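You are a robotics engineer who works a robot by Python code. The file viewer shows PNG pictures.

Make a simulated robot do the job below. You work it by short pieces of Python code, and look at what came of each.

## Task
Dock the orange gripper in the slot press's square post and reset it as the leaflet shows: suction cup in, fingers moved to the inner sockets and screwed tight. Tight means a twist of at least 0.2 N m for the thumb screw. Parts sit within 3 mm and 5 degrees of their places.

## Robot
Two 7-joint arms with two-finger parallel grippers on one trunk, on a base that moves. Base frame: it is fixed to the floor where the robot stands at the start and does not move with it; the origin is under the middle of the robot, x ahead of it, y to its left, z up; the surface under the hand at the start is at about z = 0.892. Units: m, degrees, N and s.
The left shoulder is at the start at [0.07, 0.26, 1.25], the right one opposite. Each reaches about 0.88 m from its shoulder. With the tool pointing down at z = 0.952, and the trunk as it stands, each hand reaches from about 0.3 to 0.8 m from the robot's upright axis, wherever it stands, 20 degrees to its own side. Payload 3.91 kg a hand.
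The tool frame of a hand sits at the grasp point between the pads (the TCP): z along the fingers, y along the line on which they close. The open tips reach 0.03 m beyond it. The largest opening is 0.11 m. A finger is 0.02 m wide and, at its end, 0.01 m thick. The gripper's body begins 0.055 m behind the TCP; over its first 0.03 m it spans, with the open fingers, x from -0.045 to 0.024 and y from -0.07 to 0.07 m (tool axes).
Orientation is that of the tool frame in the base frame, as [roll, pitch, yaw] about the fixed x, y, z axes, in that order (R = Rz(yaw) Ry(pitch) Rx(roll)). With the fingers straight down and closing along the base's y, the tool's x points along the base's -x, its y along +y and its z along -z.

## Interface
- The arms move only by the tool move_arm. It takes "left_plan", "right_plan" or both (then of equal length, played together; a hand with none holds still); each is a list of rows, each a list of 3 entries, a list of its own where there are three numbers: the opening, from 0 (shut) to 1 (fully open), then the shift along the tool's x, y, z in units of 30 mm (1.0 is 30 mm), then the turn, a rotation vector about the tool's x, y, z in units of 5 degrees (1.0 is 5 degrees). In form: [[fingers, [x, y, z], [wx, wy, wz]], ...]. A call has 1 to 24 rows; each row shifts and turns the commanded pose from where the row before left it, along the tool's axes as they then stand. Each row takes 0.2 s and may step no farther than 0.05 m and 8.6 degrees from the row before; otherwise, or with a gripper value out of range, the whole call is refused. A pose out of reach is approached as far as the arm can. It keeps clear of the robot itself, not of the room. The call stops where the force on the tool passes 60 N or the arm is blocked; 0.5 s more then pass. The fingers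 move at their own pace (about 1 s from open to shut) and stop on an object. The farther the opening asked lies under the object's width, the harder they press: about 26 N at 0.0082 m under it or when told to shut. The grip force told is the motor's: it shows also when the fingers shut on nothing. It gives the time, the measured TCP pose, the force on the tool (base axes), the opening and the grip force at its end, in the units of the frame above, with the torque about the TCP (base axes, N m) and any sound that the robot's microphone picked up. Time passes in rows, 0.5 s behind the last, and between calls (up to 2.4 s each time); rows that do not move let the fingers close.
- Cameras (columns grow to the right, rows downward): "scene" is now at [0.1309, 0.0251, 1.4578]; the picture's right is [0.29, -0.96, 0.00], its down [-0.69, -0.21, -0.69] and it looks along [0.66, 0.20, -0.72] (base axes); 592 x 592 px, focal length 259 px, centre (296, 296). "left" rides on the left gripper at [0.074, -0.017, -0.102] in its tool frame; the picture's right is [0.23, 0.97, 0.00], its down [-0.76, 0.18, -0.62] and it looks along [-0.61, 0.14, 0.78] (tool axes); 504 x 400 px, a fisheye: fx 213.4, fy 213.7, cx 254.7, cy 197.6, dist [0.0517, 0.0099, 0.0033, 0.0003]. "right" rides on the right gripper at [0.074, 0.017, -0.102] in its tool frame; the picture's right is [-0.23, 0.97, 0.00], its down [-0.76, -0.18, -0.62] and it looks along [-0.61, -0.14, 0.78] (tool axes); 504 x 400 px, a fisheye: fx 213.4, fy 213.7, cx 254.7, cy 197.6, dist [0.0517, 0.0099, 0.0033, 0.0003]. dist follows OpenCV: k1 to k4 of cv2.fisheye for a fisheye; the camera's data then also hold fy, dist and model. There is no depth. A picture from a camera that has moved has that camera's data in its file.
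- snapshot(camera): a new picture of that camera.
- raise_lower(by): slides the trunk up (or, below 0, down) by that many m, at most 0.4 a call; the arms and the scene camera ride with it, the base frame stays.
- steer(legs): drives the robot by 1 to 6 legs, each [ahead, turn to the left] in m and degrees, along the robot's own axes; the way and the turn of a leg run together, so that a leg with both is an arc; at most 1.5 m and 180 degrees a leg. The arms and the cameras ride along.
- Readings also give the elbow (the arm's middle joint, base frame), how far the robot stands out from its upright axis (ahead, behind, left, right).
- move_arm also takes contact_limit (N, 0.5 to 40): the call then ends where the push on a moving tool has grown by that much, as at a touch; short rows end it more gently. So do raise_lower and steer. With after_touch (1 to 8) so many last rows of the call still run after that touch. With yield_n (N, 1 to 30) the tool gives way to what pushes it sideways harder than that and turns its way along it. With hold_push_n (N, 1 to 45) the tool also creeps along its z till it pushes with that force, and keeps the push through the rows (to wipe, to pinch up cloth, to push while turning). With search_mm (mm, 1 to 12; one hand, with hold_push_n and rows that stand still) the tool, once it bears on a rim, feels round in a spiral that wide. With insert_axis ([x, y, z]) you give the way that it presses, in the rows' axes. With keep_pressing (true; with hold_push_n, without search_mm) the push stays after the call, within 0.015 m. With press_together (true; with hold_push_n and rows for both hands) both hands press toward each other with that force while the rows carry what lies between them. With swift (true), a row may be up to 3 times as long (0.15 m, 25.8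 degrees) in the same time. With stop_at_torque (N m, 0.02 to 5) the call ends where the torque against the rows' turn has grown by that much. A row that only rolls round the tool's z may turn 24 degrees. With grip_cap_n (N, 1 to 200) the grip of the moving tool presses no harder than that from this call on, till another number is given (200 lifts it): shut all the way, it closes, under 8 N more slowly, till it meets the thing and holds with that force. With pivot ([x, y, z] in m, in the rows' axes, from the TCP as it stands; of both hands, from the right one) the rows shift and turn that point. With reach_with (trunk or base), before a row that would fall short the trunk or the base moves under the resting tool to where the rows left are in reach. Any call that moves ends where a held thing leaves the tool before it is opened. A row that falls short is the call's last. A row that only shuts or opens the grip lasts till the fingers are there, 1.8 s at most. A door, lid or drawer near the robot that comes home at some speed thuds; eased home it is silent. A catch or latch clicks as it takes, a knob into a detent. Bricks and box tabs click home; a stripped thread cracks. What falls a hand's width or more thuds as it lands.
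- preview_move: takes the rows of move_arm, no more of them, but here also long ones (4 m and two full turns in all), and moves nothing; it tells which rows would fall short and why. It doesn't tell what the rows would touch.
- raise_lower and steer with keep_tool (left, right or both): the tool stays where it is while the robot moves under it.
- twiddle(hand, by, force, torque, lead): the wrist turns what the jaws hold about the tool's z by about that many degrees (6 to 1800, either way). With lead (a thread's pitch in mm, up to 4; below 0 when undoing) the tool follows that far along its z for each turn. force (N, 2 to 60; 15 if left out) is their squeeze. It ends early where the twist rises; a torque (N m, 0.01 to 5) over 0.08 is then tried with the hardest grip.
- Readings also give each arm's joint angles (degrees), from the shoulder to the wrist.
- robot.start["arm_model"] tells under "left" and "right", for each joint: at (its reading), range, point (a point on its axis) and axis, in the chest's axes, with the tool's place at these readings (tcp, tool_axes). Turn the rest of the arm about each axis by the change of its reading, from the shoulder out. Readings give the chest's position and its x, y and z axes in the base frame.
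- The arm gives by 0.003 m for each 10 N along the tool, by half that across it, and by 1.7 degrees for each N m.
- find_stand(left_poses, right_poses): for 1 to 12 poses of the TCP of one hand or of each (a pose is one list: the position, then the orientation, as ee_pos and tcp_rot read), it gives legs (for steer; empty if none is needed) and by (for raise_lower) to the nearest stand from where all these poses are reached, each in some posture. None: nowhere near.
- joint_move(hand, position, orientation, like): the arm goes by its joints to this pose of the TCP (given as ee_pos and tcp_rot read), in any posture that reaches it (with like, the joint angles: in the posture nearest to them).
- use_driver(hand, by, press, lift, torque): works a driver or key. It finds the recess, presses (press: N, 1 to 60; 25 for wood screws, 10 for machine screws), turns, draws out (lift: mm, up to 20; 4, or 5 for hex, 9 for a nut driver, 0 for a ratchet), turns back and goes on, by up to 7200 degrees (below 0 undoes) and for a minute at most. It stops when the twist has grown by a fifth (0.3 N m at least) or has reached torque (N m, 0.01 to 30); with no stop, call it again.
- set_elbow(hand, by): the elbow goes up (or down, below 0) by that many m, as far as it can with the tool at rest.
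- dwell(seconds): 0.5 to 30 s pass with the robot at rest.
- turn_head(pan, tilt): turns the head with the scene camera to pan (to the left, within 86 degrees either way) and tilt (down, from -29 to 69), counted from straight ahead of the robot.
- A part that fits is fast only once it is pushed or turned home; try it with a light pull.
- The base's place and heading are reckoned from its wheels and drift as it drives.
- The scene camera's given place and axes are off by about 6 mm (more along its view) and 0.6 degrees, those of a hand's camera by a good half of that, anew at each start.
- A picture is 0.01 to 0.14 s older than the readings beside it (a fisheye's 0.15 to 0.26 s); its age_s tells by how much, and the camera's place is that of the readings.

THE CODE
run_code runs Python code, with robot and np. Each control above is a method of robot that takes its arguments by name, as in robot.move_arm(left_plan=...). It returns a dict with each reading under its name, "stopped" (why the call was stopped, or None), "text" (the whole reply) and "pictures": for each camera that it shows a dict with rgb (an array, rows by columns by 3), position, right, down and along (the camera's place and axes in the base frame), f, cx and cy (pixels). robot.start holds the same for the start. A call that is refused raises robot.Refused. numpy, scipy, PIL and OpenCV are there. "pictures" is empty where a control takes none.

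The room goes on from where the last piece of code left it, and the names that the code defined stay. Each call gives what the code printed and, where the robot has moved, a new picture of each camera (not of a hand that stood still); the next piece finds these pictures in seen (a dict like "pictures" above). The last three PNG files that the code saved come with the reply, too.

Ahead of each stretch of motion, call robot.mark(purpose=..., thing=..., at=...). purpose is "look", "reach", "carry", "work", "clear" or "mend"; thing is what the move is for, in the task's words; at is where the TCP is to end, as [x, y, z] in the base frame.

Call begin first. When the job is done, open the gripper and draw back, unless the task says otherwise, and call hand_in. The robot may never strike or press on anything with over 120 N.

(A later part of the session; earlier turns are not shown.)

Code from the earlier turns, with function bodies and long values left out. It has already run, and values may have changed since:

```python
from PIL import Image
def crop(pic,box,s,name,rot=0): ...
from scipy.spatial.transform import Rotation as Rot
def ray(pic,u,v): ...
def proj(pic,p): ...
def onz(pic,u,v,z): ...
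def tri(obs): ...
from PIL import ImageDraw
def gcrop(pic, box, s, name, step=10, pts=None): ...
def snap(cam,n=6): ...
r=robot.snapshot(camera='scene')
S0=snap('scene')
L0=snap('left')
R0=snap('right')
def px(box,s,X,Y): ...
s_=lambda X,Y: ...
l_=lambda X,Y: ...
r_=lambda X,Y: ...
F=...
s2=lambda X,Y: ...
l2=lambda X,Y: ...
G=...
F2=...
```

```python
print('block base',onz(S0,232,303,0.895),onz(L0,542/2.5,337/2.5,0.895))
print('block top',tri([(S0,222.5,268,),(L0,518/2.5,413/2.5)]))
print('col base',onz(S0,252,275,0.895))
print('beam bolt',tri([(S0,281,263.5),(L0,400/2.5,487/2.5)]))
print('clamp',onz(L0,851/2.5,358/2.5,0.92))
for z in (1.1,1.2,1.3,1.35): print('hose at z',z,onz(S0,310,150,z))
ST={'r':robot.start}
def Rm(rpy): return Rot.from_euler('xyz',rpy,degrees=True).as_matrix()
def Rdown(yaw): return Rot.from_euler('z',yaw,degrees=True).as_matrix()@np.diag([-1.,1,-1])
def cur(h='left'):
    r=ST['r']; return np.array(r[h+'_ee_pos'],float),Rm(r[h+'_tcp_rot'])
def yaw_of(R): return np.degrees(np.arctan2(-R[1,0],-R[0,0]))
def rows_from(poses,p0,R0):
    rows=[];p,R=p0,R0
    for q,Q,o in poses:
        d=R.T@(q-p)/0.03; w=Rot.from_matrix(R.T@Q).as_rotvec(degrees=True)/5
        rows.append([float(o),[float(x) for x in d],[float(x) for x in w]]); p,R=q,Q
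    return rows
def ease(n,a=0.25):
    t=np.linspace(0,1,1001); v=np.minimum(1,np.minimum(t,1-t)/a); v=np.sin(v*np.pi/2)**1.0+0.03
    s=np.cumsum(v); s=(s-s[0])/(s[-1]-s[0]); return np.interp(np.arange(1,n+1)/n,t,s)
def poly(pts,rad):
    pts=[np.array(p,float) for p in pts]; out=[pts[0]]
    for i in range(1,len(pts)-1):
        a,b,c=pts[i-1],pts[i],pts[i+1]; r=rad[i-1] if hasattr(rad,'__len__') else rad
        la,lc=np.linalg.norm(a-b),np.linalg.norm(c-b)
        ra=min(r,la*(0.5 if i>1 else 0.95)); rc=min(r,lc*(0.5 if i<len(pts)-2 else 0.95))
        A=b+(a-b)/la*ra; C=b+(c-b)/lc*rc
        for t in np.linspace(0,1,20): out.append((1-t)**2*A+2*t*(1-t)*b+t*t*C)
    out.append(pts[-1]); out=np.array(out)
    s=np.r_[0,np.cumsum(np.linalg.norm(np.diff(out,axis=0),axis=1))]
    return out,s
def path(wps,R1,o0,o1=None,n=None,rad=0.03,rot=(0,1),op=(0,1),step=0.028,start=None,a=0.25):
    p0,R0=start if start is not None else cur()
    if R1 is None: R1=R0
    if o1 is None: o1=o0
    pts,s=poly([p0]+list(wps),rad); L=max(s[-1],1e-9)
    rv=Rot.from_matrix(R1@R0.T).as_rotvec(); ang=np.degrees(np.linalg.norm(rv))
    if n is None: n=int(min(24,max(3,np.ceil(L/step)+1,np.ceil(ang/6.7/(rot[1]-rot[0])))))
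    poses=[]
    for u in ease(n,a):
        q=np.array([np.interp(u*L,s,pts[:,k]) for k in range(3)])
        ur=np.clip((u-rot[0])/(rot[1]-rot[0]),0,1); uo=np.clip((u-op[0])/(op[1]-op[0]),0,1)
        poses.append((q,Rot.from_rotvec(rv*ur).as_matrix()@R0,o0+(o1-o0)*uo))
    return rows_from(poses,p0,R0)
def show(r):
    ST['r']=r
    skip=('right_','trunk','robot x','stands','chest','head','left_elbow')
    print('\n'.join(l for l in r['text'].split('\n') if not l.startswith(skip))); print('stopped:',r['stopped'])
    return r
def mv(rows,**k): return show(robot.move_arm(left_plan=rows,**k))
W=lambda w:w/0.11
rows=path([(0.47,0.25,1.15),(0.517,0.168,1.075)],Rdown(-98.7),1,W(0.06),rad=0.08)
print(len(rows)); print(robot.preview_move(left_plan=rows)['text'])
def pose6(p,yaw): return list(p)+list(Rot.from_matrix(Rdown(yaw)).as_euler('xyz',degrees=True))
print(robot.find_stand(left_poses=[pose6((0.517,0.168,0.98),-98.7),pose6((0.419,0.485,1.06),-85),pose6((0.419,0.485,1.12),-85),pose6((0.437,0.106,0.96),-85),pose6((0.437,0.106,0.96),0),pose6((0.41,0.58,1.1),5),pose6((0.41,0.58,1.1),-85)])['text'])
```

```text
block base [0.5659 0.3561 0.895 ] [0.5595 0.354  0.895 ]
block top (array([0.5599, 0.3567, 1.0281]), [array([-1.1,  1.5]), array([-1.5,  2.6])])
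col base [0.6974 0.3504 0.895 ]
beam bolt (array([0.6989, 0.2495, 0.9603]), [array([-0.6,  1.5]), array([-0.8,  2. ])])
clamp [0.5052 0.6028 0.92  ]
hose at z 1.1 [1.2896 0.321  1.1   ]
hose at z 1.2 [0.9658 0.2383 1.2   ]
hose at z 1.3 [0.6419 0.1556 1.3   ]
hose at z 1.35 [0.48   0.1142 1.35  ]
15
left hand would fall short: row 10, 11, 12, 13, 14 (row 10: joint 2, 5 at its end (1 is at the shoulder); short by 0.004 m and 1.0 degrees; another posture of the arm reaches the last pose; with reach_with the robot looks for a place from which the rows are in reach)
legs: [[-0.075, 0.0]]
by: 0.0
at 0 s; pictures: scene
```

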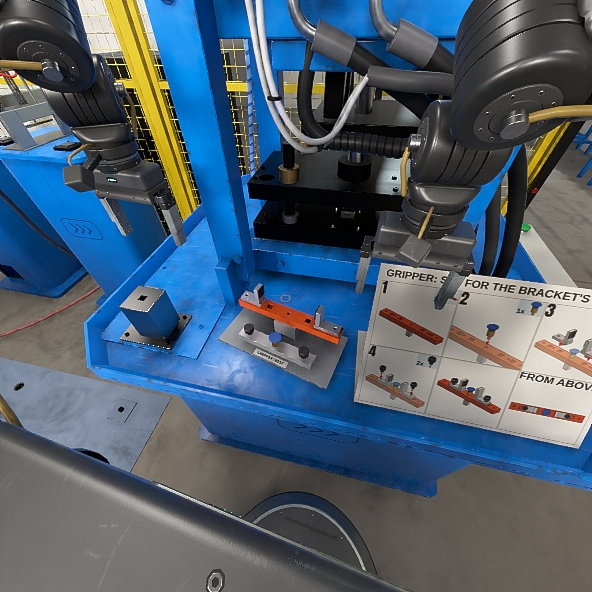

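```python
from scipy.optimize import least_squares, minimize
AM=robot.start['arm_model']
def fk(q,h='left',chest=np.array([-0.0004,0,1.251]),full=False):
    m=AM[h]; R=np.eye(3); t=np.zeros(3); pts=[]
    for i in range(7):
        a=np.array(m['axis'][i]); a/=np.linalg.norm(a); c=np.array(m['point'][i])
        pts.append(R@c+t+chest)
        th=np.radians(q[i]-m['at'][i]); K=np.array([[0,-a[2],a[1]],[a[2],0,-a[0]],[-a[1],a[0],0]])
        Ri=np.eye(3)+np.sin(th)*K+(1-np.cos(th))*K@K
        t=R@(c-Ri@c)+t; R=R@Ri
    p=R@np.array(m['tcp'])+t+chest; Q=R@np.array(m['tool_axes']).T
    return (p,Q,pts) if full else (p,Q)
def best_margin(p,yaw,q0,chest,h='left'):
    rg=np.array(AM[h]['range']); Rt=Rdown(yaw)
    def eq(x):
        a,Q=fk(x[:7]*100,h,chest); return np.r_[(a-p)*3,Rot.from_matrix(Q@Rt.T).as_rotvec()]
    ine=lambda x: np.r_[x[:7]-rg[:,0]/100-x[7],rg[:,1]/100-x[:7]-x[7]]
    s=minimize(lambda x:-x[7],np.r_[np.array(q0)/100,0],constraints=[{'type':'eq','fun':eq},{'type':'ineq','fun':ine}],method='SLSQP',options={'maxiter':80})
    return s.x[7]*100,s.x[:7]*100,np.abs(eq(s.x)).max()
T={'bar':((0.517,0.168,0.98),-98.7),'barup':((0.517,0.168,1.09),-98.7),'post':((0.419,0.485,1.06),-85),'postup':((0.419,0.485,1.16),-85),'scrR':((0.437,0.106,0.96),-40),'scrRup':((0.437,0.106,1.08),-40),'fL':((0.41,0.57,1.10),-40),'fLup':((0.41,0.57,1.16),-40),'fR':((0.425,0.40,1.10),-40),'mid':((0.44,0.28,1.15),-40)}
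qA=AM['left']['at']; qB=[120,30,-110,100,-60,40,100]
for dz in (0,0.08,0.16):
    print('dz',dz)
    for k,(p,y) in T.items():
        ch=np.array([0,0,1.251+dz])
        a=best_margin(np.array(p),y,qA,ch); b=best_margin(np.array(p),y,qB,ch)
        print('  %-7s A %.1f %s %.0e | B %.1f %s %.0e'%(k,a[0],a[1].round(),a[2],b[0],b[1].round(),b[2]))
```

```text
dz 0
  bar     A -11.3 [-77. 158.  68. 102. -70.   8.  71.] 1e-08 | B 23.9 [ 109.   19. -123.  103.  -60.   11.   74.] 2e-10
  barup   A -9.4 [-75. 156.  88. 101. -92.  14.  68.] 3e-10 | B 23.2 [ 124.   19. -124.  105.  -61.   25.   75.] 4e-09
  post    A 22.9 [-33. 124.  19. 115. -61.  18.  50.] 9e-09 | B 7.0 [ 137.   64. -140.  114.  -77.   14.   48.] 1e-09
  postup  A 16.8 [-20. 130.  17. 112. -67.  31.  47.] 7e-13 | B 1.7 [ 153.   58. -145.  111.  -82.   27.   44.] 1e-09
  scrR    A -17.4 [-83. 164.  75. 115. -75.   0. 149.] 9e-10 | B 21.2 [ 105.   13. -117.  116.  -63.    3.  151.] 4e-12
  scrRup  A -15.6 [-74. 163.  89. 118. -86.  15. 151.] 1e-10 | B 19.1 [ 120.   15. -111.  119.  -65.   19.  153.] 6e-14
  fL      A 22.1 [-21. 125.   4. 104. -62.  26.  78.] 2e-08 | B -1.2 [ 149.   68. -148.  100.  -85.   18.   73.] 2e-13
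  fLup    A 17.7 [-16. 129.   4. 101. -66.  34.  75.] 2e-09 | B -4.7 [ 156.   63. -152.   97.  -89.   25.   70.] 2e-07
  fR      A 17.8 [-37. 129.  36. 122. -66.  21. 111.] 2e-11 | B 11.3 [ 139.   54. -136.  122.  -73.   20.  110.] 8e-12
  mid     A 7.5 [-49. 140.  65. 123. -77.  27. 129.] 2e-08 | B 19.0 [ 139.   37. -128.  123.  -65.   29.  130.] 1e-08
dz 0.08
  bar     A -15.2 [-81. 162.  55.  98. -57.   4.  70.] 3e-13 | B 24.6 [  98.   19. -122.   98.  -59.    3.   70.] 8e-10
  barup   A -10.3 [-76. 157.  73. 103. -76.  10.  70.] 3e-09 | B 23.7 [ 113.   19. -123.  105.  -60.   15.   74.] 8e-10
  post    A 21.7 [-44. 125.  15. 114. -49.   9.  51.] 3e-07 | B 12.7 [ 121.   67. -134.  113.  -71.    5.   47.] 1e-08
  postup  A 21.8 [-30. 125.  18. 115. -62.  20.  50.] 2e-10 | B 5.8 [ 141.   63. -141.  114.  -78.   17.   48.] 1e-09
  scrR    A -21.0 [-87. 168.  62. 110. -63.  -6. 145.] 3e-08 | B 25.0 [  95.   11. -122.  110.  -59.   -5.  146.] 2e-10
  scrRup  A -16.3 [-82. 163.  83. 117. -82.   4. 150.] 4e-12 | B 19.9 [ 109.   14. -114.  118.  -64.    8.  152.] 2e-12
  fL      A 27.4 [-32. 120.   7. 104. -57.  17.  80.] 3e-13 | B 5.2 [ 134.   73. -142.  101.  -79.   10.   74.] 1e-10
  fLup    A 23.5 [-23. 123.   4. 104. -60.  24.  79.] 5e-08 | B 0.1 [ 146.   69. -147.  101.  -84.   16.   73.] 2e-07
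  fR      A 18.0 [-48. 129.  33. 123. -59.  10. 112.] 5e-08 | B 14.5 [ 124.   56. -132.  122.  -69.    9.  111.] 2e-11
  mid     A 7.7 [-58. 139.  62. 125. -71.  16. 131.] 2e-13 | B 18.5 [ 126.   39. -125.  125.  -65.   16.  132.] 1e-13
dz 0.16
  bar     A -20.6 [-87. 168.  44.  91. -45.   2.  70.] 3e-10 | B 26.1 [  86.   18. -121.   89.  -58.   -3.   63.] 1e-07
  barup   A -13.5 [-80. 161.  60. 100. -62.   5.  71.] 3e-13 | B 24.3 [ 102.   19. -123.  101.  -60.    6.   71.] 1e-10
  post    A 9.4 [-57. 138.  -0. 110. -22.   5.  56.] 3e-09 | B 19.9 [ 102.   67. -127.  108.  -64.   -3.   44.] 7e-14
  postup  A 23.9 [-42. 123.  19. 115. -55.  11.  51.] 2e-13 | B 11.2 [ 125.   67. -136.  113.  -73.    7.   47.] 5e-09
  scrR    A -25.9 [-92. 173.  49. 101. -50.  -9. 142.] 1e-08 | B 25.4 [  83.   11. -122.  100.  -59.  -12.  138.] 3e-09
  scrRup  A -19.0 [-85. 166.  68. 113. -69.  -3. 147.] 7e-09 | B 23.1 [ 100.   12. -120.  114.  -61.   -2.  149.] 4e-11
  fL      A 20.6 [-45. 126.  -1. 103. -35.  14.  85.] 1e-12 | B 14.0 [ 115.   74. -133.   99.  -70.    4.   73.] 3e-07
  fLup    A 28.6 [-35. 118.   8. 104. -55.  15.  80.] 2e-12 | B 7.2 [ 130.   73. -140.  101.  -77.    8.   74.] 2e-09
  fR      A 10.1 [-56. 137.  19. 120. -39.   2. 112.] 5e-14 | B 18.6 [ 109.   57. -128.  119.  -65.   -2.  108.] 4e-10
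  mid     A 3.4 [-63. 144.  48. 124. -57.   5. 131.] 7e-12 | B 20.0 [ 113.   39. -125.  124.  -64.    4.  130.] 1e-13
at 0 s; pictures: none, as the robot has not moved
```

```python
Rz=lambda a:Rot.from_euler('z',a,degrees=True).as_matrix()
T={'bar':((0.517,0.168,0.98),-98.7),'barup':((0.517,0.168,1.09),-98.7),'post':((0.419,0.485,1.06),-85),'postup':((0.419,0.485,1.16),-85),'scrR':((0.437,0.106,0.96),-60),'scrRup':((0.437,0.106,1.05),-60),'fL':((0.41,0.57,1.10),-60),'fLup':((0.41,0.57,1.15),-60),'fR':((0.425,0.40,1.10),-60)}
for h,angs in (('left',(-15,-22,-30,-38)),('right',(25,35,45,55))):
  for ang in angs:
    for dz in (0,0.08):
        out=[]
        for k,(p,y) in T.items():
            q0=list(AM[h]['at']); q0[6]=90 if h=='left' else -60
            a=best_margin(Rz(-ang)@np.array(p),y-ang,q0,np.array([0,0,1.251+dz]),h)
            out.append('%s %.0f%s'%(k,a[0],'' if a[2]<1e-4 else '!'))
        print(h,ang,dz,' '.join(out))
print('leaflet',tri([(S0,381,264),(R0,304.5,232)]),tri([(S0,354,401),(R0,253.5,46.5)]),tri([(S0,578,448),(R0,76,132)]))
for uv in [(87,365),(100,377),(300,419),(590,472),(84,323)]: print('rim',onz(S0,*uv,0.91))
```

```text
left -15 0 bar 4 barup 9 post 21 postup 18 scrR -5 scrRup 0 fL 22 fLup 18 fR 11
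left -15 0.08 bar -3 barup 6 post 22 postup 21 scrR -11 scrRup -4 fL 29 fLup 25 fR 11
left -22 0 bar 10 barup 16 post 19 postup 15 scrR 0 scrRup 2 fL 19 fLup 15 fR 8
left -22 0.08 bar 2 barup 13 post -449 postup 19 scrR -7 scrRup 1 fL 25 fLup 21 fR 8
left -30 0 bar 11! barup 9 post 4 postup 9 scrR -1 scrRup -4 fL 12 fLup 9 fR 7
left -30 0.08 bar 8 barup 10 post -4248 postup 3 scrR -4 scrRup -1 fL -19 fLup 14 fR -17
left -38 0 bar 6 barup 4 post -54 postup 2 scrR -6 scrRup -10 fL 4 fLup 2 fR 4
left -38 0.08 bar 12 barup 5 post -114 postup -64 scrR -2 scrRup -6 fL -111 fLup -103 fR -74
right 25 0 bar 25 barup 25 post -40808578687794640! postup -67648675161019312! scrR 26 scrRup 27 fL -2996690609083740! fLup -149327263274509! fR -15
right 25 0.08 bar 25 barup 25 post -7041233964387588! postup -21227348823517944! scrR 25 scrRup 26 fL -10410814062316240! fLup -497148230425273! fR -16
right 35 0 bar 24 barup 23 post -111820961151721! postup -7891495978977198! scrR 20 scrRup 17 fL -5027272624587920! fLup -7191763598031555! fR -1
right 35 0.08 bar 25 barup 24 post -6173718659487552! postup -1512232741078916! scrR 24 scrRup 19 fL -38388458504916776! fLup -24029186073880488! fR 0
right 45 0 bar 22 barup 21 post -2 postup -8 scrR 10 scrRup 6 fL -25224221596331796! fLup -9393882666098632! fR 17
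right 45 0.08 bar 24 barup 22 post -3 postup -2 scrR 17 scrRup 9 fL -18062978889968092! fLup -48468248153635040! fR 18
right 55 0 bar 19 barup 17 post 17 postup 13 scrR 1 scrRup -3 fL -23 fLup -25 fR 22
right 55 0.08 bar 22 barup 19 post 18 postup 17 scrR 8 scrRup 0 fL -24 fLup -23 fR 23
leaflet (array([ 0.5131, -0.013 ,  1.1695]), [array([0.2, 0.6]), array([0.7, 1. ])]) (array([ 0.3747, -0.0255,  0.9154]), [array([-0.6, -0.3]), array([-0.8,  0. ])]) (array([ 0.4046, -0.4281,  0.9183]), [array([-3.4,  1. ]), array([-1.6,  1.9])])
rim [0.2771 0.5811 0.91  ]
rim [0.2621 0.5283 0.91  ]
rim [0.3085 0.0714 0.91  ]
rim [ 0.3743 -0.446   0.91  ]
rim [0.3726 0.6914 0.91  ]
at 0 s; pictures: none, as the robot has not moved
```

```python
ch=np.array([0,0,1.251+0.14])
for tgt in [(0.517,0.168,1.10),(0.45,0.25,1.2)]:
    m,qg,e=best_margin(np.array(tgt),-98.7,qB,ch); print(m,qg)
    for t in np.linspace(0,1,11):
        q=np.array(qA)*(1-t)+qg*t; p,Q,pts=fk(q,'left',ch,True)
        print('%.1f'%t,p,'z',Q[:,2].round(2),'elbow',pts[3].round(2),'wrist',pts[5].round(2))
def bm2(p,yaw,q0,chest,h='left'):
    Rt=Rdown(yaw)
    def res(q):
        a,Q=fk(q,h,chest); return np.r_[(a-p)*1000,Rot.from_matrix(Q@Rt.T).as_rotvec()*300,(q-q0)*0.01]
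    s=least_squares(res,np.array(q0,float))
    if np.abs(s.fun[:6]).max()>1: return -99,s.x,1
    return best_margin(p,yaw,s.x,chest,h)
for ang in (-20,-30,-40):
  for back in (0.1,0.2):
    for dz in (0,):
        out=[]
        for k,(p,y) in T.items():
            q0=np.array([-40,130,25,110,-60,20,80.])
            a=bm2(Rz(-ang)@np.array(p)+[back,0,0],y-ang,q0,np.array([0,0,1.251+dz]))
            out.append('%s %.0f%s'%(k,a[0],'' if a[2]<1e-4 else '!'))
        print(ang,back,dz,' '.join(out))
```

```text
24.02319615982035 [ 106.0436   18.8955 -122.9768  102.462   -59.9768    9.1402   72.864 ]
0.0 [0.4537 0.4095 1.3496] z [ 0.  0. -1.] elbow [0.21 0.48 1.66] wrist [0.45 0.41 1.54]
0.1 [0.4205 0.4989 1.3388] z [ 0.11 -0.1  -0.99] elbow [0.14 0.55 1.63] wrist [0.4  0.52 1.53]
0.2 [0.3892 0.5465 1.2896] z [ 0.18 -0.24 -0.95] elbow [0.09 0.6  1.57] wrist [0.35 0.59 1.47]
0.3 [0.3779 0.5461 1.2192] z [ 0.22 -0.38 -0.9 ] elbow [0.07 0.63 1.49] wrist [0.34 0.62 1.39]
0.4 [0.39   0.5008 1.1506] z [ 0.21 -0.53 -0.82] elbow [0.09 0.64 1.41] wrist [0.35 0.6  1.31]
0.5 [0.4161 0.4232 1.1011] z [ 0.14 -0.64 -0.76] elbow [0.14 0.63 1.34] wrist [0.39 0.54 1.24]
0.6 [0.4418 0.3317 1.0756] z [ 0.02 -0.69 -0.73] elbow [0.21 0.6  1.31] wrist [0.44 0.46 1.21]
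0.7 [0.4585 0.2468 1.0682] z [-0.1  -0.65 -0.76] elbow [0.29 0.56 1.31] wrist [0.48 0.37 1.21]
0.8 [0.4687 0.186  1.0694] z [-0.17 -0.51 -0.84] elbow [0.36 0.5  1.34] wrist [0.5  0.28 1.23]
0.9 [0.4842 0.1595 1.0767] z [-0.15 -0.28 -0.95] elbow [0.41 0.43 1.4 ] wrist [0.51 0.21 1.26]
1.0 [0.517 0.168 1.1  ] z [ 0.  0. -1.] elbow [0.43 0.36 1.48] wrist [0.52 0.17 1.29]
20.622941000551137 [ 123.3261   33.8872 -124.2682  123.3771  -63.3771   15.1601   76.0663]
0.0 [0.4537 0.4095 1.3496] z [ 0.  0. -1.] elbow [0.21 0.48 1.66] wrist [0.45 0.41 1.54]
0.1 [0.412  0.4912 1.348 ] z [ 0.1  -0.09 -0.99] elbow [0.14 0.54 1.64] wrist [0.39 0.51 1.54]
0.2 [0.375  0.5316 1.311 ] z [ 0.17 -0.21 -0.96] elbow [0.08 0.59 1.58] wrist [0.34 0.57 1.49]
0.3 [0.3597 0.5283 1.2558] z [ 0.21 -0.36 -0.91] elbow [0.05 0.62 1.51] wrist [0.32 0.6  1.43]
0.4 [0.3679 0.4868 1.2039] z [ 0.21 -0.51 -0.84] elbow [0.07 0.64 1.44] wrist [0.33 0.58 1.36]
0.5 [0.389  0.4199 1.1699] z [ 0.15 -0.62 -0.77] elbow [0.11 0.64 1.38] wrist [0.36 0.54 1.32]
0.6 [0.4094 0.3444 1.1566] z [ 0.04 -0.67 -0.75] elbow [0.18 0.62 1.36] wrist [0.4  0.47 1.3 ]
0.7 [0.421  0.278  1.1571] z [-0.06 -0.63 -0.78] elbow [0.25 0.59 1.36] wrist [0.43 0.4  1.3 ]
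0.8 [0.4261 0.2354 1.1634] z [-0.13 -0.49 -0.86] elbow [0.31 0.55 1.41] wrist [0.45 0.33 1.33]
0.9 [0.4335 0.2256 1.1746] z [-0.11 -0.28 -0.95] elbow [0.35 0.51 1.47] wrist [0.45 0.28 1.36]
1.0 [0.45 0.25 1.2 ] z [ 0.  0. -1.] elbow [0.35 0.45 1.56] wrist [0.45 0.25 1.39]
-20 0.1 0 bar 2 barup 7 post 27 postup 19 scrR -3 scrRup 2 fL 24 fLup 20 fR 23
-20 0.2 0 bar -7 barup -5 post 24 postup 17 scrR -8 scrRup -5 fL 23 fLup 19 fR 19
-30 0.1 0 bar 12 barup 16 post 24 postup 16 scrR 4 scrRup 11 fL 19 fLup 16 fR 16
-30 0.2 0 bar 3 barup 7 post 27 postup 19 scrR -1 scrRup 4 fL 24 fLup 20 fR 23
-40 0.1 0 bar 21 barup 20 post 16 postup 8 scrR 9 scrRup 6 fL 10 fLup 7 fR -27
-40 0.2 0 bar 13 barup 17 post 24 postup 15 scrR 7 scrRup 13 fL 18 fLup 14 fR 20
at 0 s; pictures: none, as the robot has not moved
```

```python
robot.mark(purpose='reach',thing='orange gripper',at=[0.517,0.168,0.98])
r=robot.raise_lower(by=0.15); ST['r']=r; print(r['text'])
S1=snap('scene');L1=snap('left');R1=snap('right'); r1=r
```

```text
t: 2.4
left_ee_pos: [0.455, 0.41, 1.3575]
left_tcp_rot: [180.0, -0.1, -180.0]
left_wrist_force: [0.0, -1.2, -0.5]
left_ft_torque: [0.0, -0.04, -0.02]
left_width: 0.1098
left_gripper_force: 0.1
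left_joint angles: [-22.6, 142.5, 23.3, 109.7, -61.1, 40.2, 142.2]
left_elbow: [0.2144, 0.4824, 1.6717]
right_ee_pos: [0.4553, -0.0425, 1.33]
right_tcp_rot: [180.0, -0.1, 179.9]
right_wrist_force: [-0.1, -0.1, -0.1]
right_ft_torque: [-0.02, 0.02, 0.0]
right_width: 0.1097
right_gripper_force: 0.1
right_joint angles: [128.3, 6.8, -104.5, 103.4, -71.2, 34.8, -172.4]
right_elbow: [0.373, -0.2742, 1.6284]
trunk travel left (down, up): [-0.91, 0.03]
robot x, y, heading: [0.0059, -0.0019, 0.2]
stands out: [0.509, 0.284, 0.563, 0.339]
chest position: [0.0024, 0.0007, 1.3985]
chest axes: [[1.0, 0.0, -0.0006], [0.0, 1.0, -0.0003], [0.0006, 0.0003, 1.0]]
head pan, tilt: [17.1, 46.1]
at 2 s; pictures: scene, right, left
```

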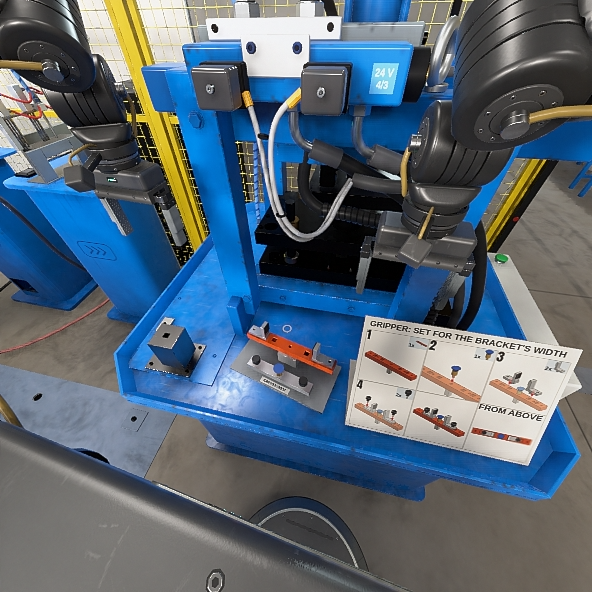

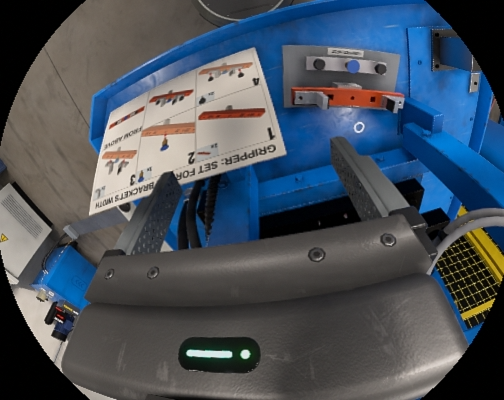

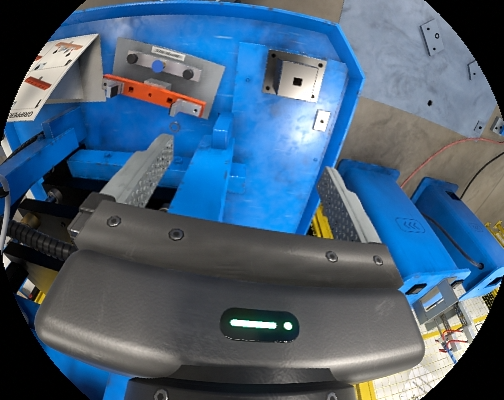

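```python
gcrop(S0,(230,0,420,170),6,'a.png')
gcrop(S1,(170,10,440,260),4.5,'b.png')
crop(S1,(340,305,592,470),5.5,'c.png')
```

```text
at 2 s; pictures: a.png, b.png, c.png
```

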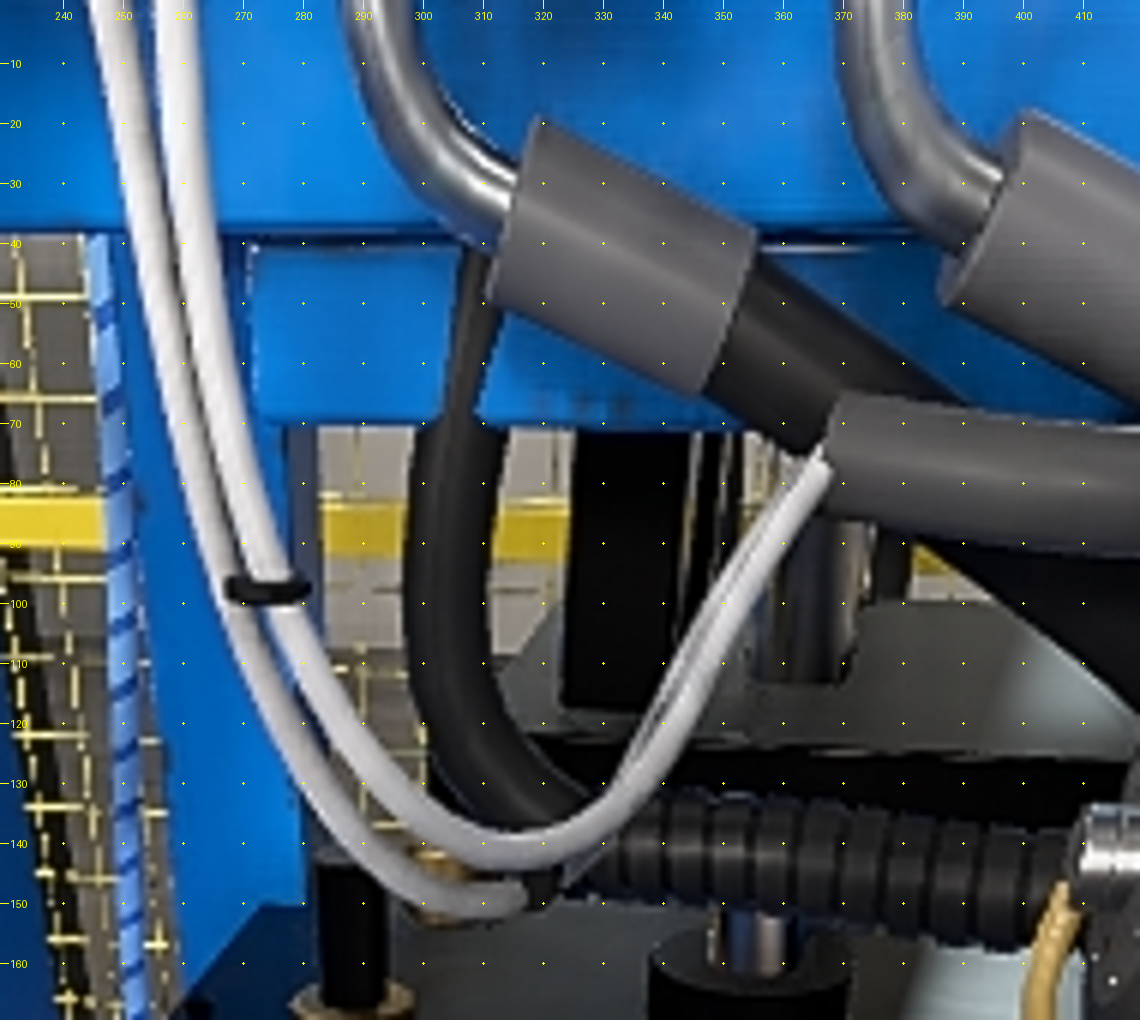

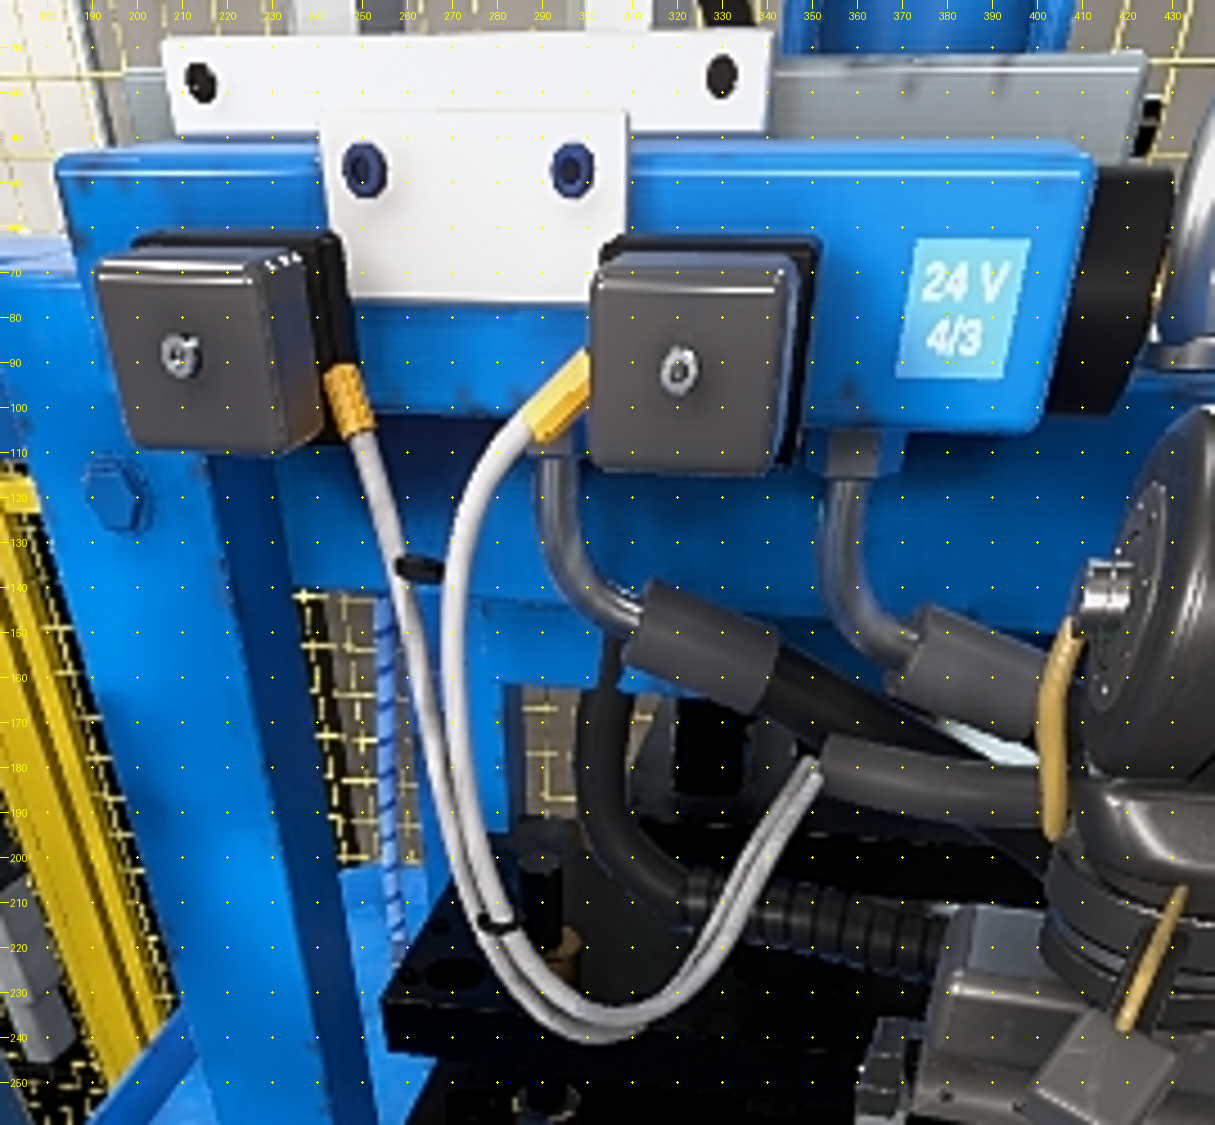

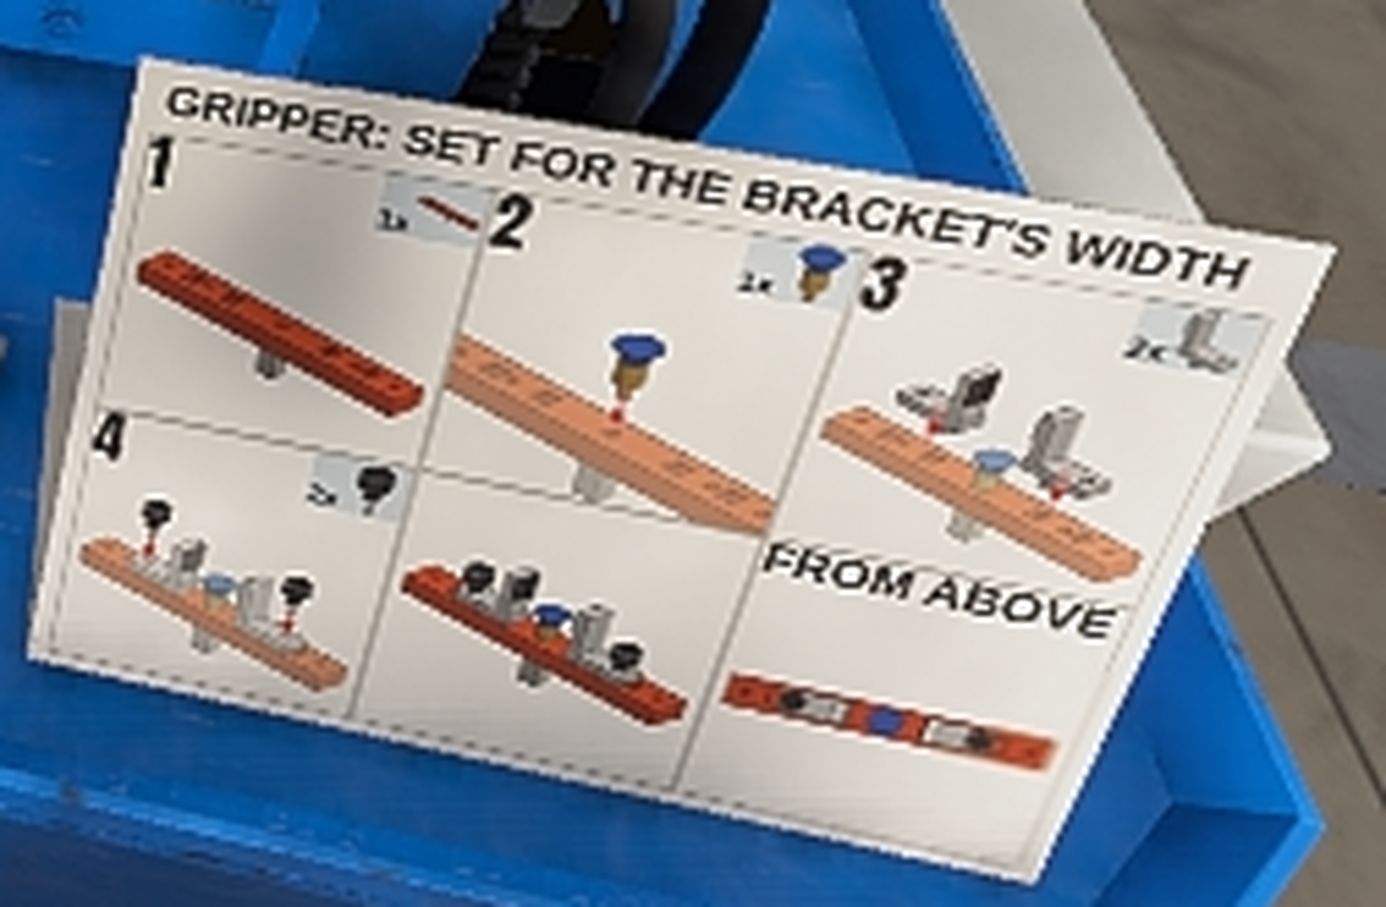

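```python
print('tie',tri([(S0,274,97.5),(S1,280,214.5)]))
print('loop bottom',tri([(S0,314,142),(S1,306,235)]))
print('sleeve',tri([(S0,366,76),(S1,350,179.5)]))
print('fitting',tri([(S0,319,19),(S1,314,138)]))
for x in (0.55,0.6,0.65):
    for nm,uv in (('plugL',(210,110)),('plugR',(320,114))):
        o,d=ray(S1,*uv); print(nm,o+d*(x-o[0])/d[0])
# column front-right edge, vertical line: intersect the ground traces of two cameras
def trace(pic,u,v):
    o,d=ray(pic,u,v); return o[:2],d[:2]/np.linalg.norm(d[:2])
def xing(a,b):
    t=np.linalg.solve(np.c_[a[1],-b[1]],b[0]-a[0]); return a[0]+a[1]*t[0]
print('col FR',xing(trace(S1,232,200),trace(L1,180,187)),'FL',xing(trace(S1,202,200),trace(L1,226,190)))
```

```text
tie (array([0.4861, 0.1615, 1.4003]), [array([ 0.2, -0. ]), array([-0.2,  0. ])])
loop bottom (array([0.5214, 0.1231, 1.3477]), [array([-2.5, -0.2]), array([1.9, 0.2])])
sleeve (array([0.6356, 0.0738, 1.4079]), [array([-0.4, -0. ]), array([0.3, 0. ])])
fitting (array([0.6558, 0.1526, 1.4657]), [array([ 0.1, -0. ]), array([-0.1, -0. ])])
plugL [0.55   0.2916 1.5192]
plugR [0.55   0.1198 1.524 ]
plugL [0.6    0.3234 1.5087]
plugR [0.6    0.1311 1.514 ]
plugL [0.65   0.3552 1.4981]
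plugR [0.65   0.1423 1.5041]
col FR [0.6072 0.3175] FL [0.6082 0.3955]
at 2 s; pictures: none, as the robot has not moved
```

```python
def atx(pic,u,v,x):
    o,d=ray(pic,u,v); return o+d*(x-o[0])/d[0]
CAB=np.array([atx(S1,263,135,0.49),atx(S1,268,175,0.485),[0.486,0.1615,1.40],atx(S0,288,135,0.495),atx(S0,305,151,0.51),[0.521,0.123,1.348],atx(S0,340,125,0.57),[0.636,0.074,1.408],atx(S1,210,110,0.50),atx(S1,320,114,0.50),atx(S1,210,110,0.55),atx(S1,320,114,0.55)])
print(CAB)
def armpts(q,ch):
    p,Q,pts=fk(q,'left',ch,True)
    return np.array([pts[3]*(1-t)+pts[4]*t for t in np.linspace(0,1,6)]+[pts[5],pts[6]]),p
def cabclear(q,ch):
    A,p=armpts(q,ch); return np.linalg.norm(A[:,None]-CAB[None],axis=2).min()
ch=np.array(ST['r']['chest position'])
for tgt in [(0.517,0.168,0.98),(0.517,0.168,1.03),(0.517,0.168,1.06),(0.45,0.18,1.03),(0.437,0.106,1.03),(0.44,0.25,1.10)]:
    m,qg,e=bm2(np.array(tgt),-98.7,np.array(qB,float),ch); print(tgt,round(m),qg.round(),round(cabclear(qg,ch),3),fk(qg,'left',ch,True)[2][4])
tgt=(0.42,0.26,1.14)
m,qg,e=bm2(np.array(tgt),-98.7,np.array(qB,float),ch); print(m,qg)
for t in np.linspace(0,1,11):
    q=np.array(qA)*(1-t)+qg*t; p,Q,pts=fk(q,'left',ch,True)
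    print('%.1f'%t,p,'z',Q[:,2].round(2),'elbow',pts[3].round(2),'j5',pts[4].round(2),round(cabclear(q,ch),3))
```

```text
[[0.49   0.1812 1.5086]
 [0.485  0.1763 1.46  ]
 [0.486  0.1615 1.4   ]
 [0.495  0.1483 1.3604]
 [0.51   0.129  1.3389]
 [0.521  0.123  1.348 ]
 [0.57   0.0936 1.3591]
 [0.636  0.074  1.408 ]
 [0.5    0.2598 1.5297]
 [0.5    0.1085 1.5339]
 [0.55   0.2916 1.5192]
 [0.55   0.1198 1.524 ]]
(0.517, 0.168, 0.98) 26 [  88.   18. -121.   92.  -58.   -3.   65.] 0.1 [0.5203 0.1691 1.2474]
(0.517, 0.168, 1.03) 25 [  95.   18. -122.   97.  -59.    1.   69.] 0.057 [0.5151 0.1677 1.2975]
(0.517, 0.168, 1.06) 24 [  99.   19. -123.  100.  -60.    4.   71.] 0.04 [0.5115 0.1671 1.3273]
(0.45, 0.18, 1.03) 24 [  96.   22. -123.  113.  -60.   -7.   79.] 0.08 [0.4588 0.1805 1.297 ]
(0.437, 0.106, 1.03) 25 [  96.   11. -122.  111.  -59.   -5.   88.] 0.063 [0.444  0.1052 1.2972]
(0.44, 0.25, 1.1) 21 [ 106.   34. -123.  123.  -63.   -1.   75.] 0.105 [0.4412 0.2502 1.3675]
14.818519763105126 [ 109.2427   38.5944 -117.1508  129.1815  -69.1815    2.4796   78.7705]
0.0 [0.4561 0.4102 1.3571] z [ 0.  0. -1.] elbow [0.22 0.48 1.67] j5 [0.42 0.38 1.61] 0.154
0.1 [0.4144 0.4917 1.3498] z [ 0.08 -0.06 -0.99] elbow [0.14 0.54 1.65] j5 [0.36 0.47 1.6 ] 0.257
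0.2 [0.3747 0.5347 1.31  ] z [ 0.14 -0.15 -0.98] elbow [0.09 0.58 1.6 ] j5 [0.32 0.54 1.56] 0.335
0.3 [0.3524 0.5366 1.252 ] z [ 0.17 -0.28 -0.95] elbow [0.06 0.62 1.53] j5 [0.29 0.58 1.5 ] 0.379
0.4 [0.351  0.5022 1.1941] z [ 0.16 -0.4  -0.9 ] elbow [0.07 0.64 1.46] j5 [0.29 0.58 1.44] 0.392
0.5 [0.3637 0.4426 1.1504] z [ 0.11 -0.5  -0.86] elbow [0.1  0.64 1.4 ] j5 [0.32 0.55 1.39] 0.374
0.6 [0.3795 0.3727 1.1257] z [ 0.03 -0.55 -0.83] elbow [0.16 0.63 1.36] j5 [0.35 0.5  1.35] 0.332
0.7 [0.3907 0.3085 1.1167] z [-0.05 -0.53 -0.85] elbow [0.22 0.61 1.35] j5 [0.39 0.44 1.35] 0.277
0.8 [0.3969 0.2635 1.1167] z [-0.1  -0.42 -0.9 ] elbow [0.29 0.57 1.37] j5 [0.41 0.37 1.36] 0.221
0.9 [0.4042 0.2466 1.1229] z [-0.09 -0.24 -0.97] elbow [0.34 0.53 1.42] j5 [0.42 0.31 1.38] 0.162
1.0 [0.42 0.26 1.14] z [ 0. -0. -1.] elbow [0.37 0.48 1.49] j5 [0.42 0.26 1.41] 0.12
at 2 s; pictures: none, as the robot has not moved
```

```python
c=np.array(AM['right']['point'][4])+[-0.0004,0,1.251]; a=np.array(AM['right']['axis'][4])
for s in (-0.08,-0.06,-0.04,-0.02,0,0.03): print(s,proj(S0,c+a*s).round(),[proj(S0,c+a*s+np.array([-0.13,0.99,0])*rr).round() for rr in (0.04,0.05)])
robot.mark(purpose='reach',thing='orange gripper',at=[0.517,0.168,0.98])
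pp=pose6(tgt,-98.7)
r=show(robot.joint_move(hand='left',position=[float(x) for x in pp[:3]],orientation=[float(x) for x in pp[3:]],like=[109,39,-122,129,-64,0,77]))
VIEWS=[]
def grab(name,cams=('left',)):
    out=[]
    for cam in cams:
        p=snap(cam); r=ST['r']
        if cam!='scene': p['tp'],p['tR']=cur(cam)
        p['name']=name; out.append(p)
    return out if len(out)>1 else out[0]
L2,S2,R2=grab('2',('left','scene','right'))
```

```text
-0.08 [507. 171.] [array([444., 167.]), array([429., 166.])]
-0.06 [507. 145.] [array([446., 142.]), array([431., 141.])]
-0.04 [508. 119.] [array([447., 117.]), array([432., 116.])]
-0.02 [508.  94.] [array([449.,  92.]), array([434.,  92.])]
0 [509.  70.] [array([450.,  69.]), array([436.,  69.])]
0.03 [509.  35.] [array([452.,  35.]), array([438.,  35.])]
t: 7.7
left_ee_pos: [0.4202, 0.2596, 1.1392]
left_tcp_rot: [-179.9, -0.1, 81.1]
left_wrist_force: [-0.3, -0.4, -0.9]
left_ft_torque: [0.01, 0.01, 0.0]
left_width: 0.1098
left_gripper_force: 0.0
left_joint angles: [111.4, 37.4, -121.4, 128.6, -65.7, 2.4, 78.1]
stopped: None
at 8 s; pictures: scene, left
```

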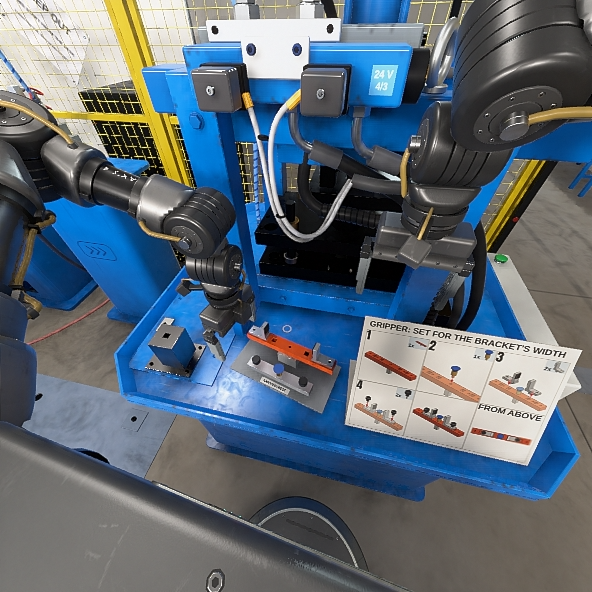

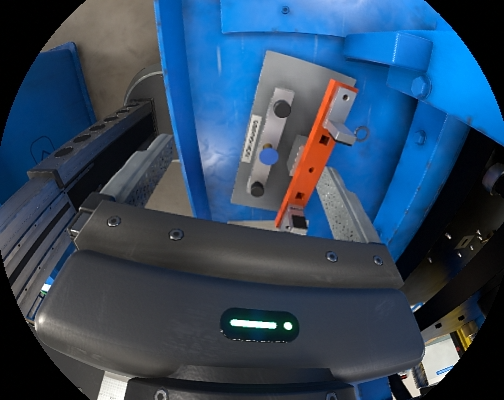

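```python
rows=path([(0.455,0.185,1.035),(0.517,0.168,1.008)],Rdown(-98.7),1,W(0.055),rad=0.05,step=0.022)
pv=robot.preview_move(left_plan=rows); print(len(rows),pv['text'])
if 'short' not in pv['text'] or 'no row' in pv['text'].lower():
    robot.mark(purpose='reach',thing='orange gripper',at=[0.517,0.168,0.98])
    mv(rows)
    L3,S3,R3=grab('3',('left','scene','right'))
    gcrop(L3,(150,0,400,250),5,'a.png')
```

```text
10 every row is in reach
t: 10.4
left_ee_pos: [0.5154, 0.1682, 1.0095]
left_tcp_rot: [-179.9, 0.2, 81.4]
left_wrist_force: [-0.1, -0.2, 0.1]
left_ft_torque: [0.04, 0.02, -0.01]
left_width: 0.0539
left_gripper_force: 0.0
left_joint angles: [92.6, 18.1, -122.3, 94.7, -58.3, 0.2, 67.4]
left joints allow a turn about the tool's z of: [250.0, -110.0]
stopped: None
at 10 s; pictures: scene, left, a.png
```

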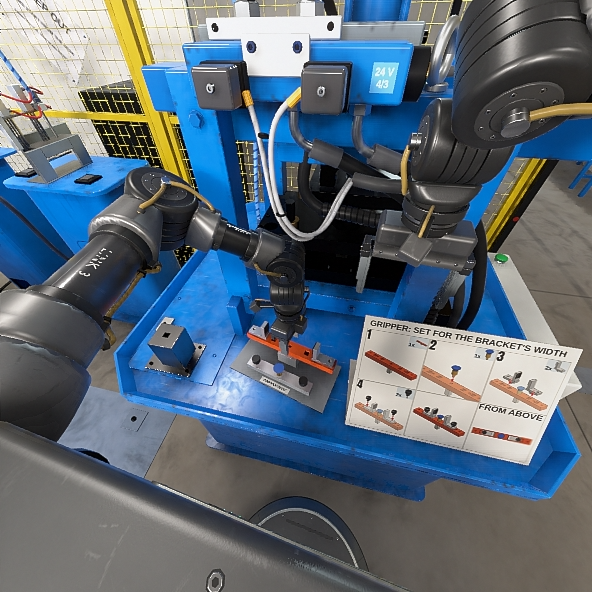

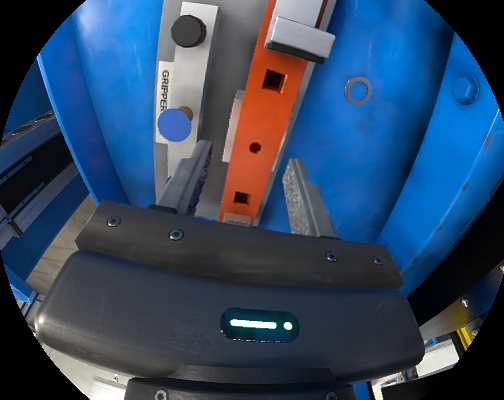

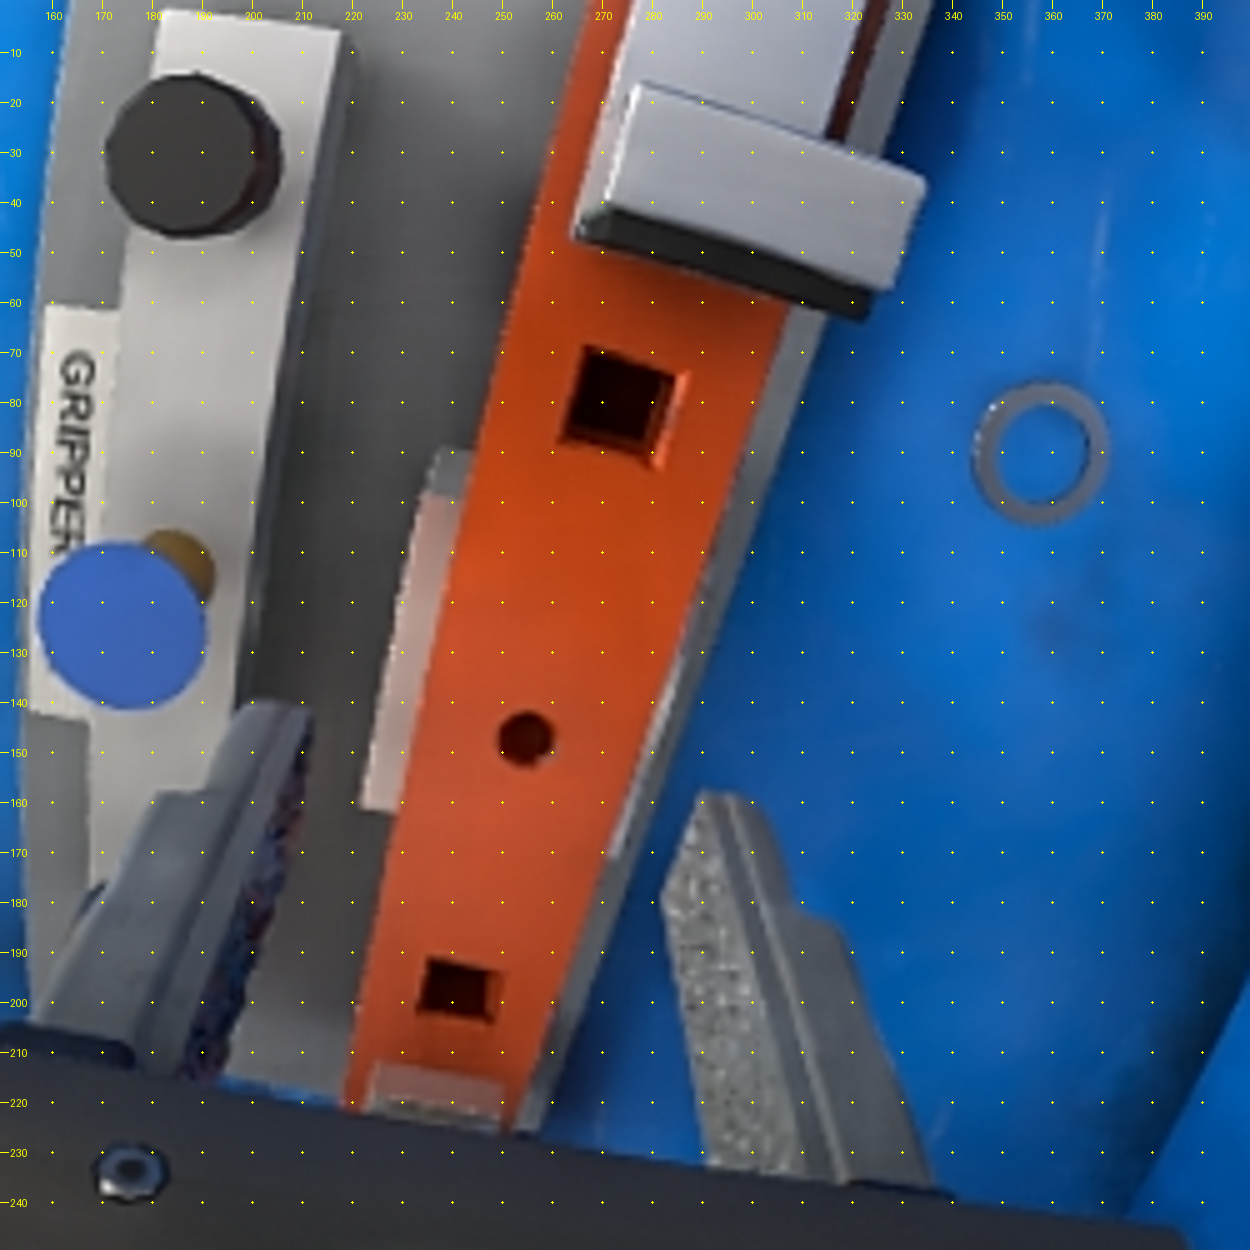

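```python
gcrop(L2,(220,40,380,240),6,'a.png')
gcrop(L1,(95,30,345,140),6,'b.png')
gcrop(R1,(275,25,485,145),6,'c.png')
print(ST['r']['left_ee_pos'],ST['r']['left_tcp_rot'],L3['position'],L3['right'],L3['down'],L3['along'])
for p in (L2,L3):
    C=np.c_[p['right'],p['down'],p['along']]
    print(p['tR'].T@(p['position']-p['tp']),(p['tR'].T@C).T)
```

```text
[0.5154, 0.1682, 1.0095] [-179.9, 0.2, 81.4] [0.5107 0.2445 1.1114] [ 0.9969  0.0794 -0.0007] [ 0.0624 -0.7779  0.6253] [ 0.0492 -0.6235 -0.7804]
[ 0.075  -0.0185 -0.1026] [[ 0.2263  0.974  -0.    ]
 [-0.7615  0.1768 -0.6237]
 [-0.6075  0.1411  0.7817]]
[ 0.0744 -0.0162 -0.1021] [[ 0.2276  0.9738 -0.0018]
 [-0.762   0.1769 -0.623 ]
 [-0.6064  0.1432  0.7823]]
at 10 s; pictures: a.png, b.png, c.png
```

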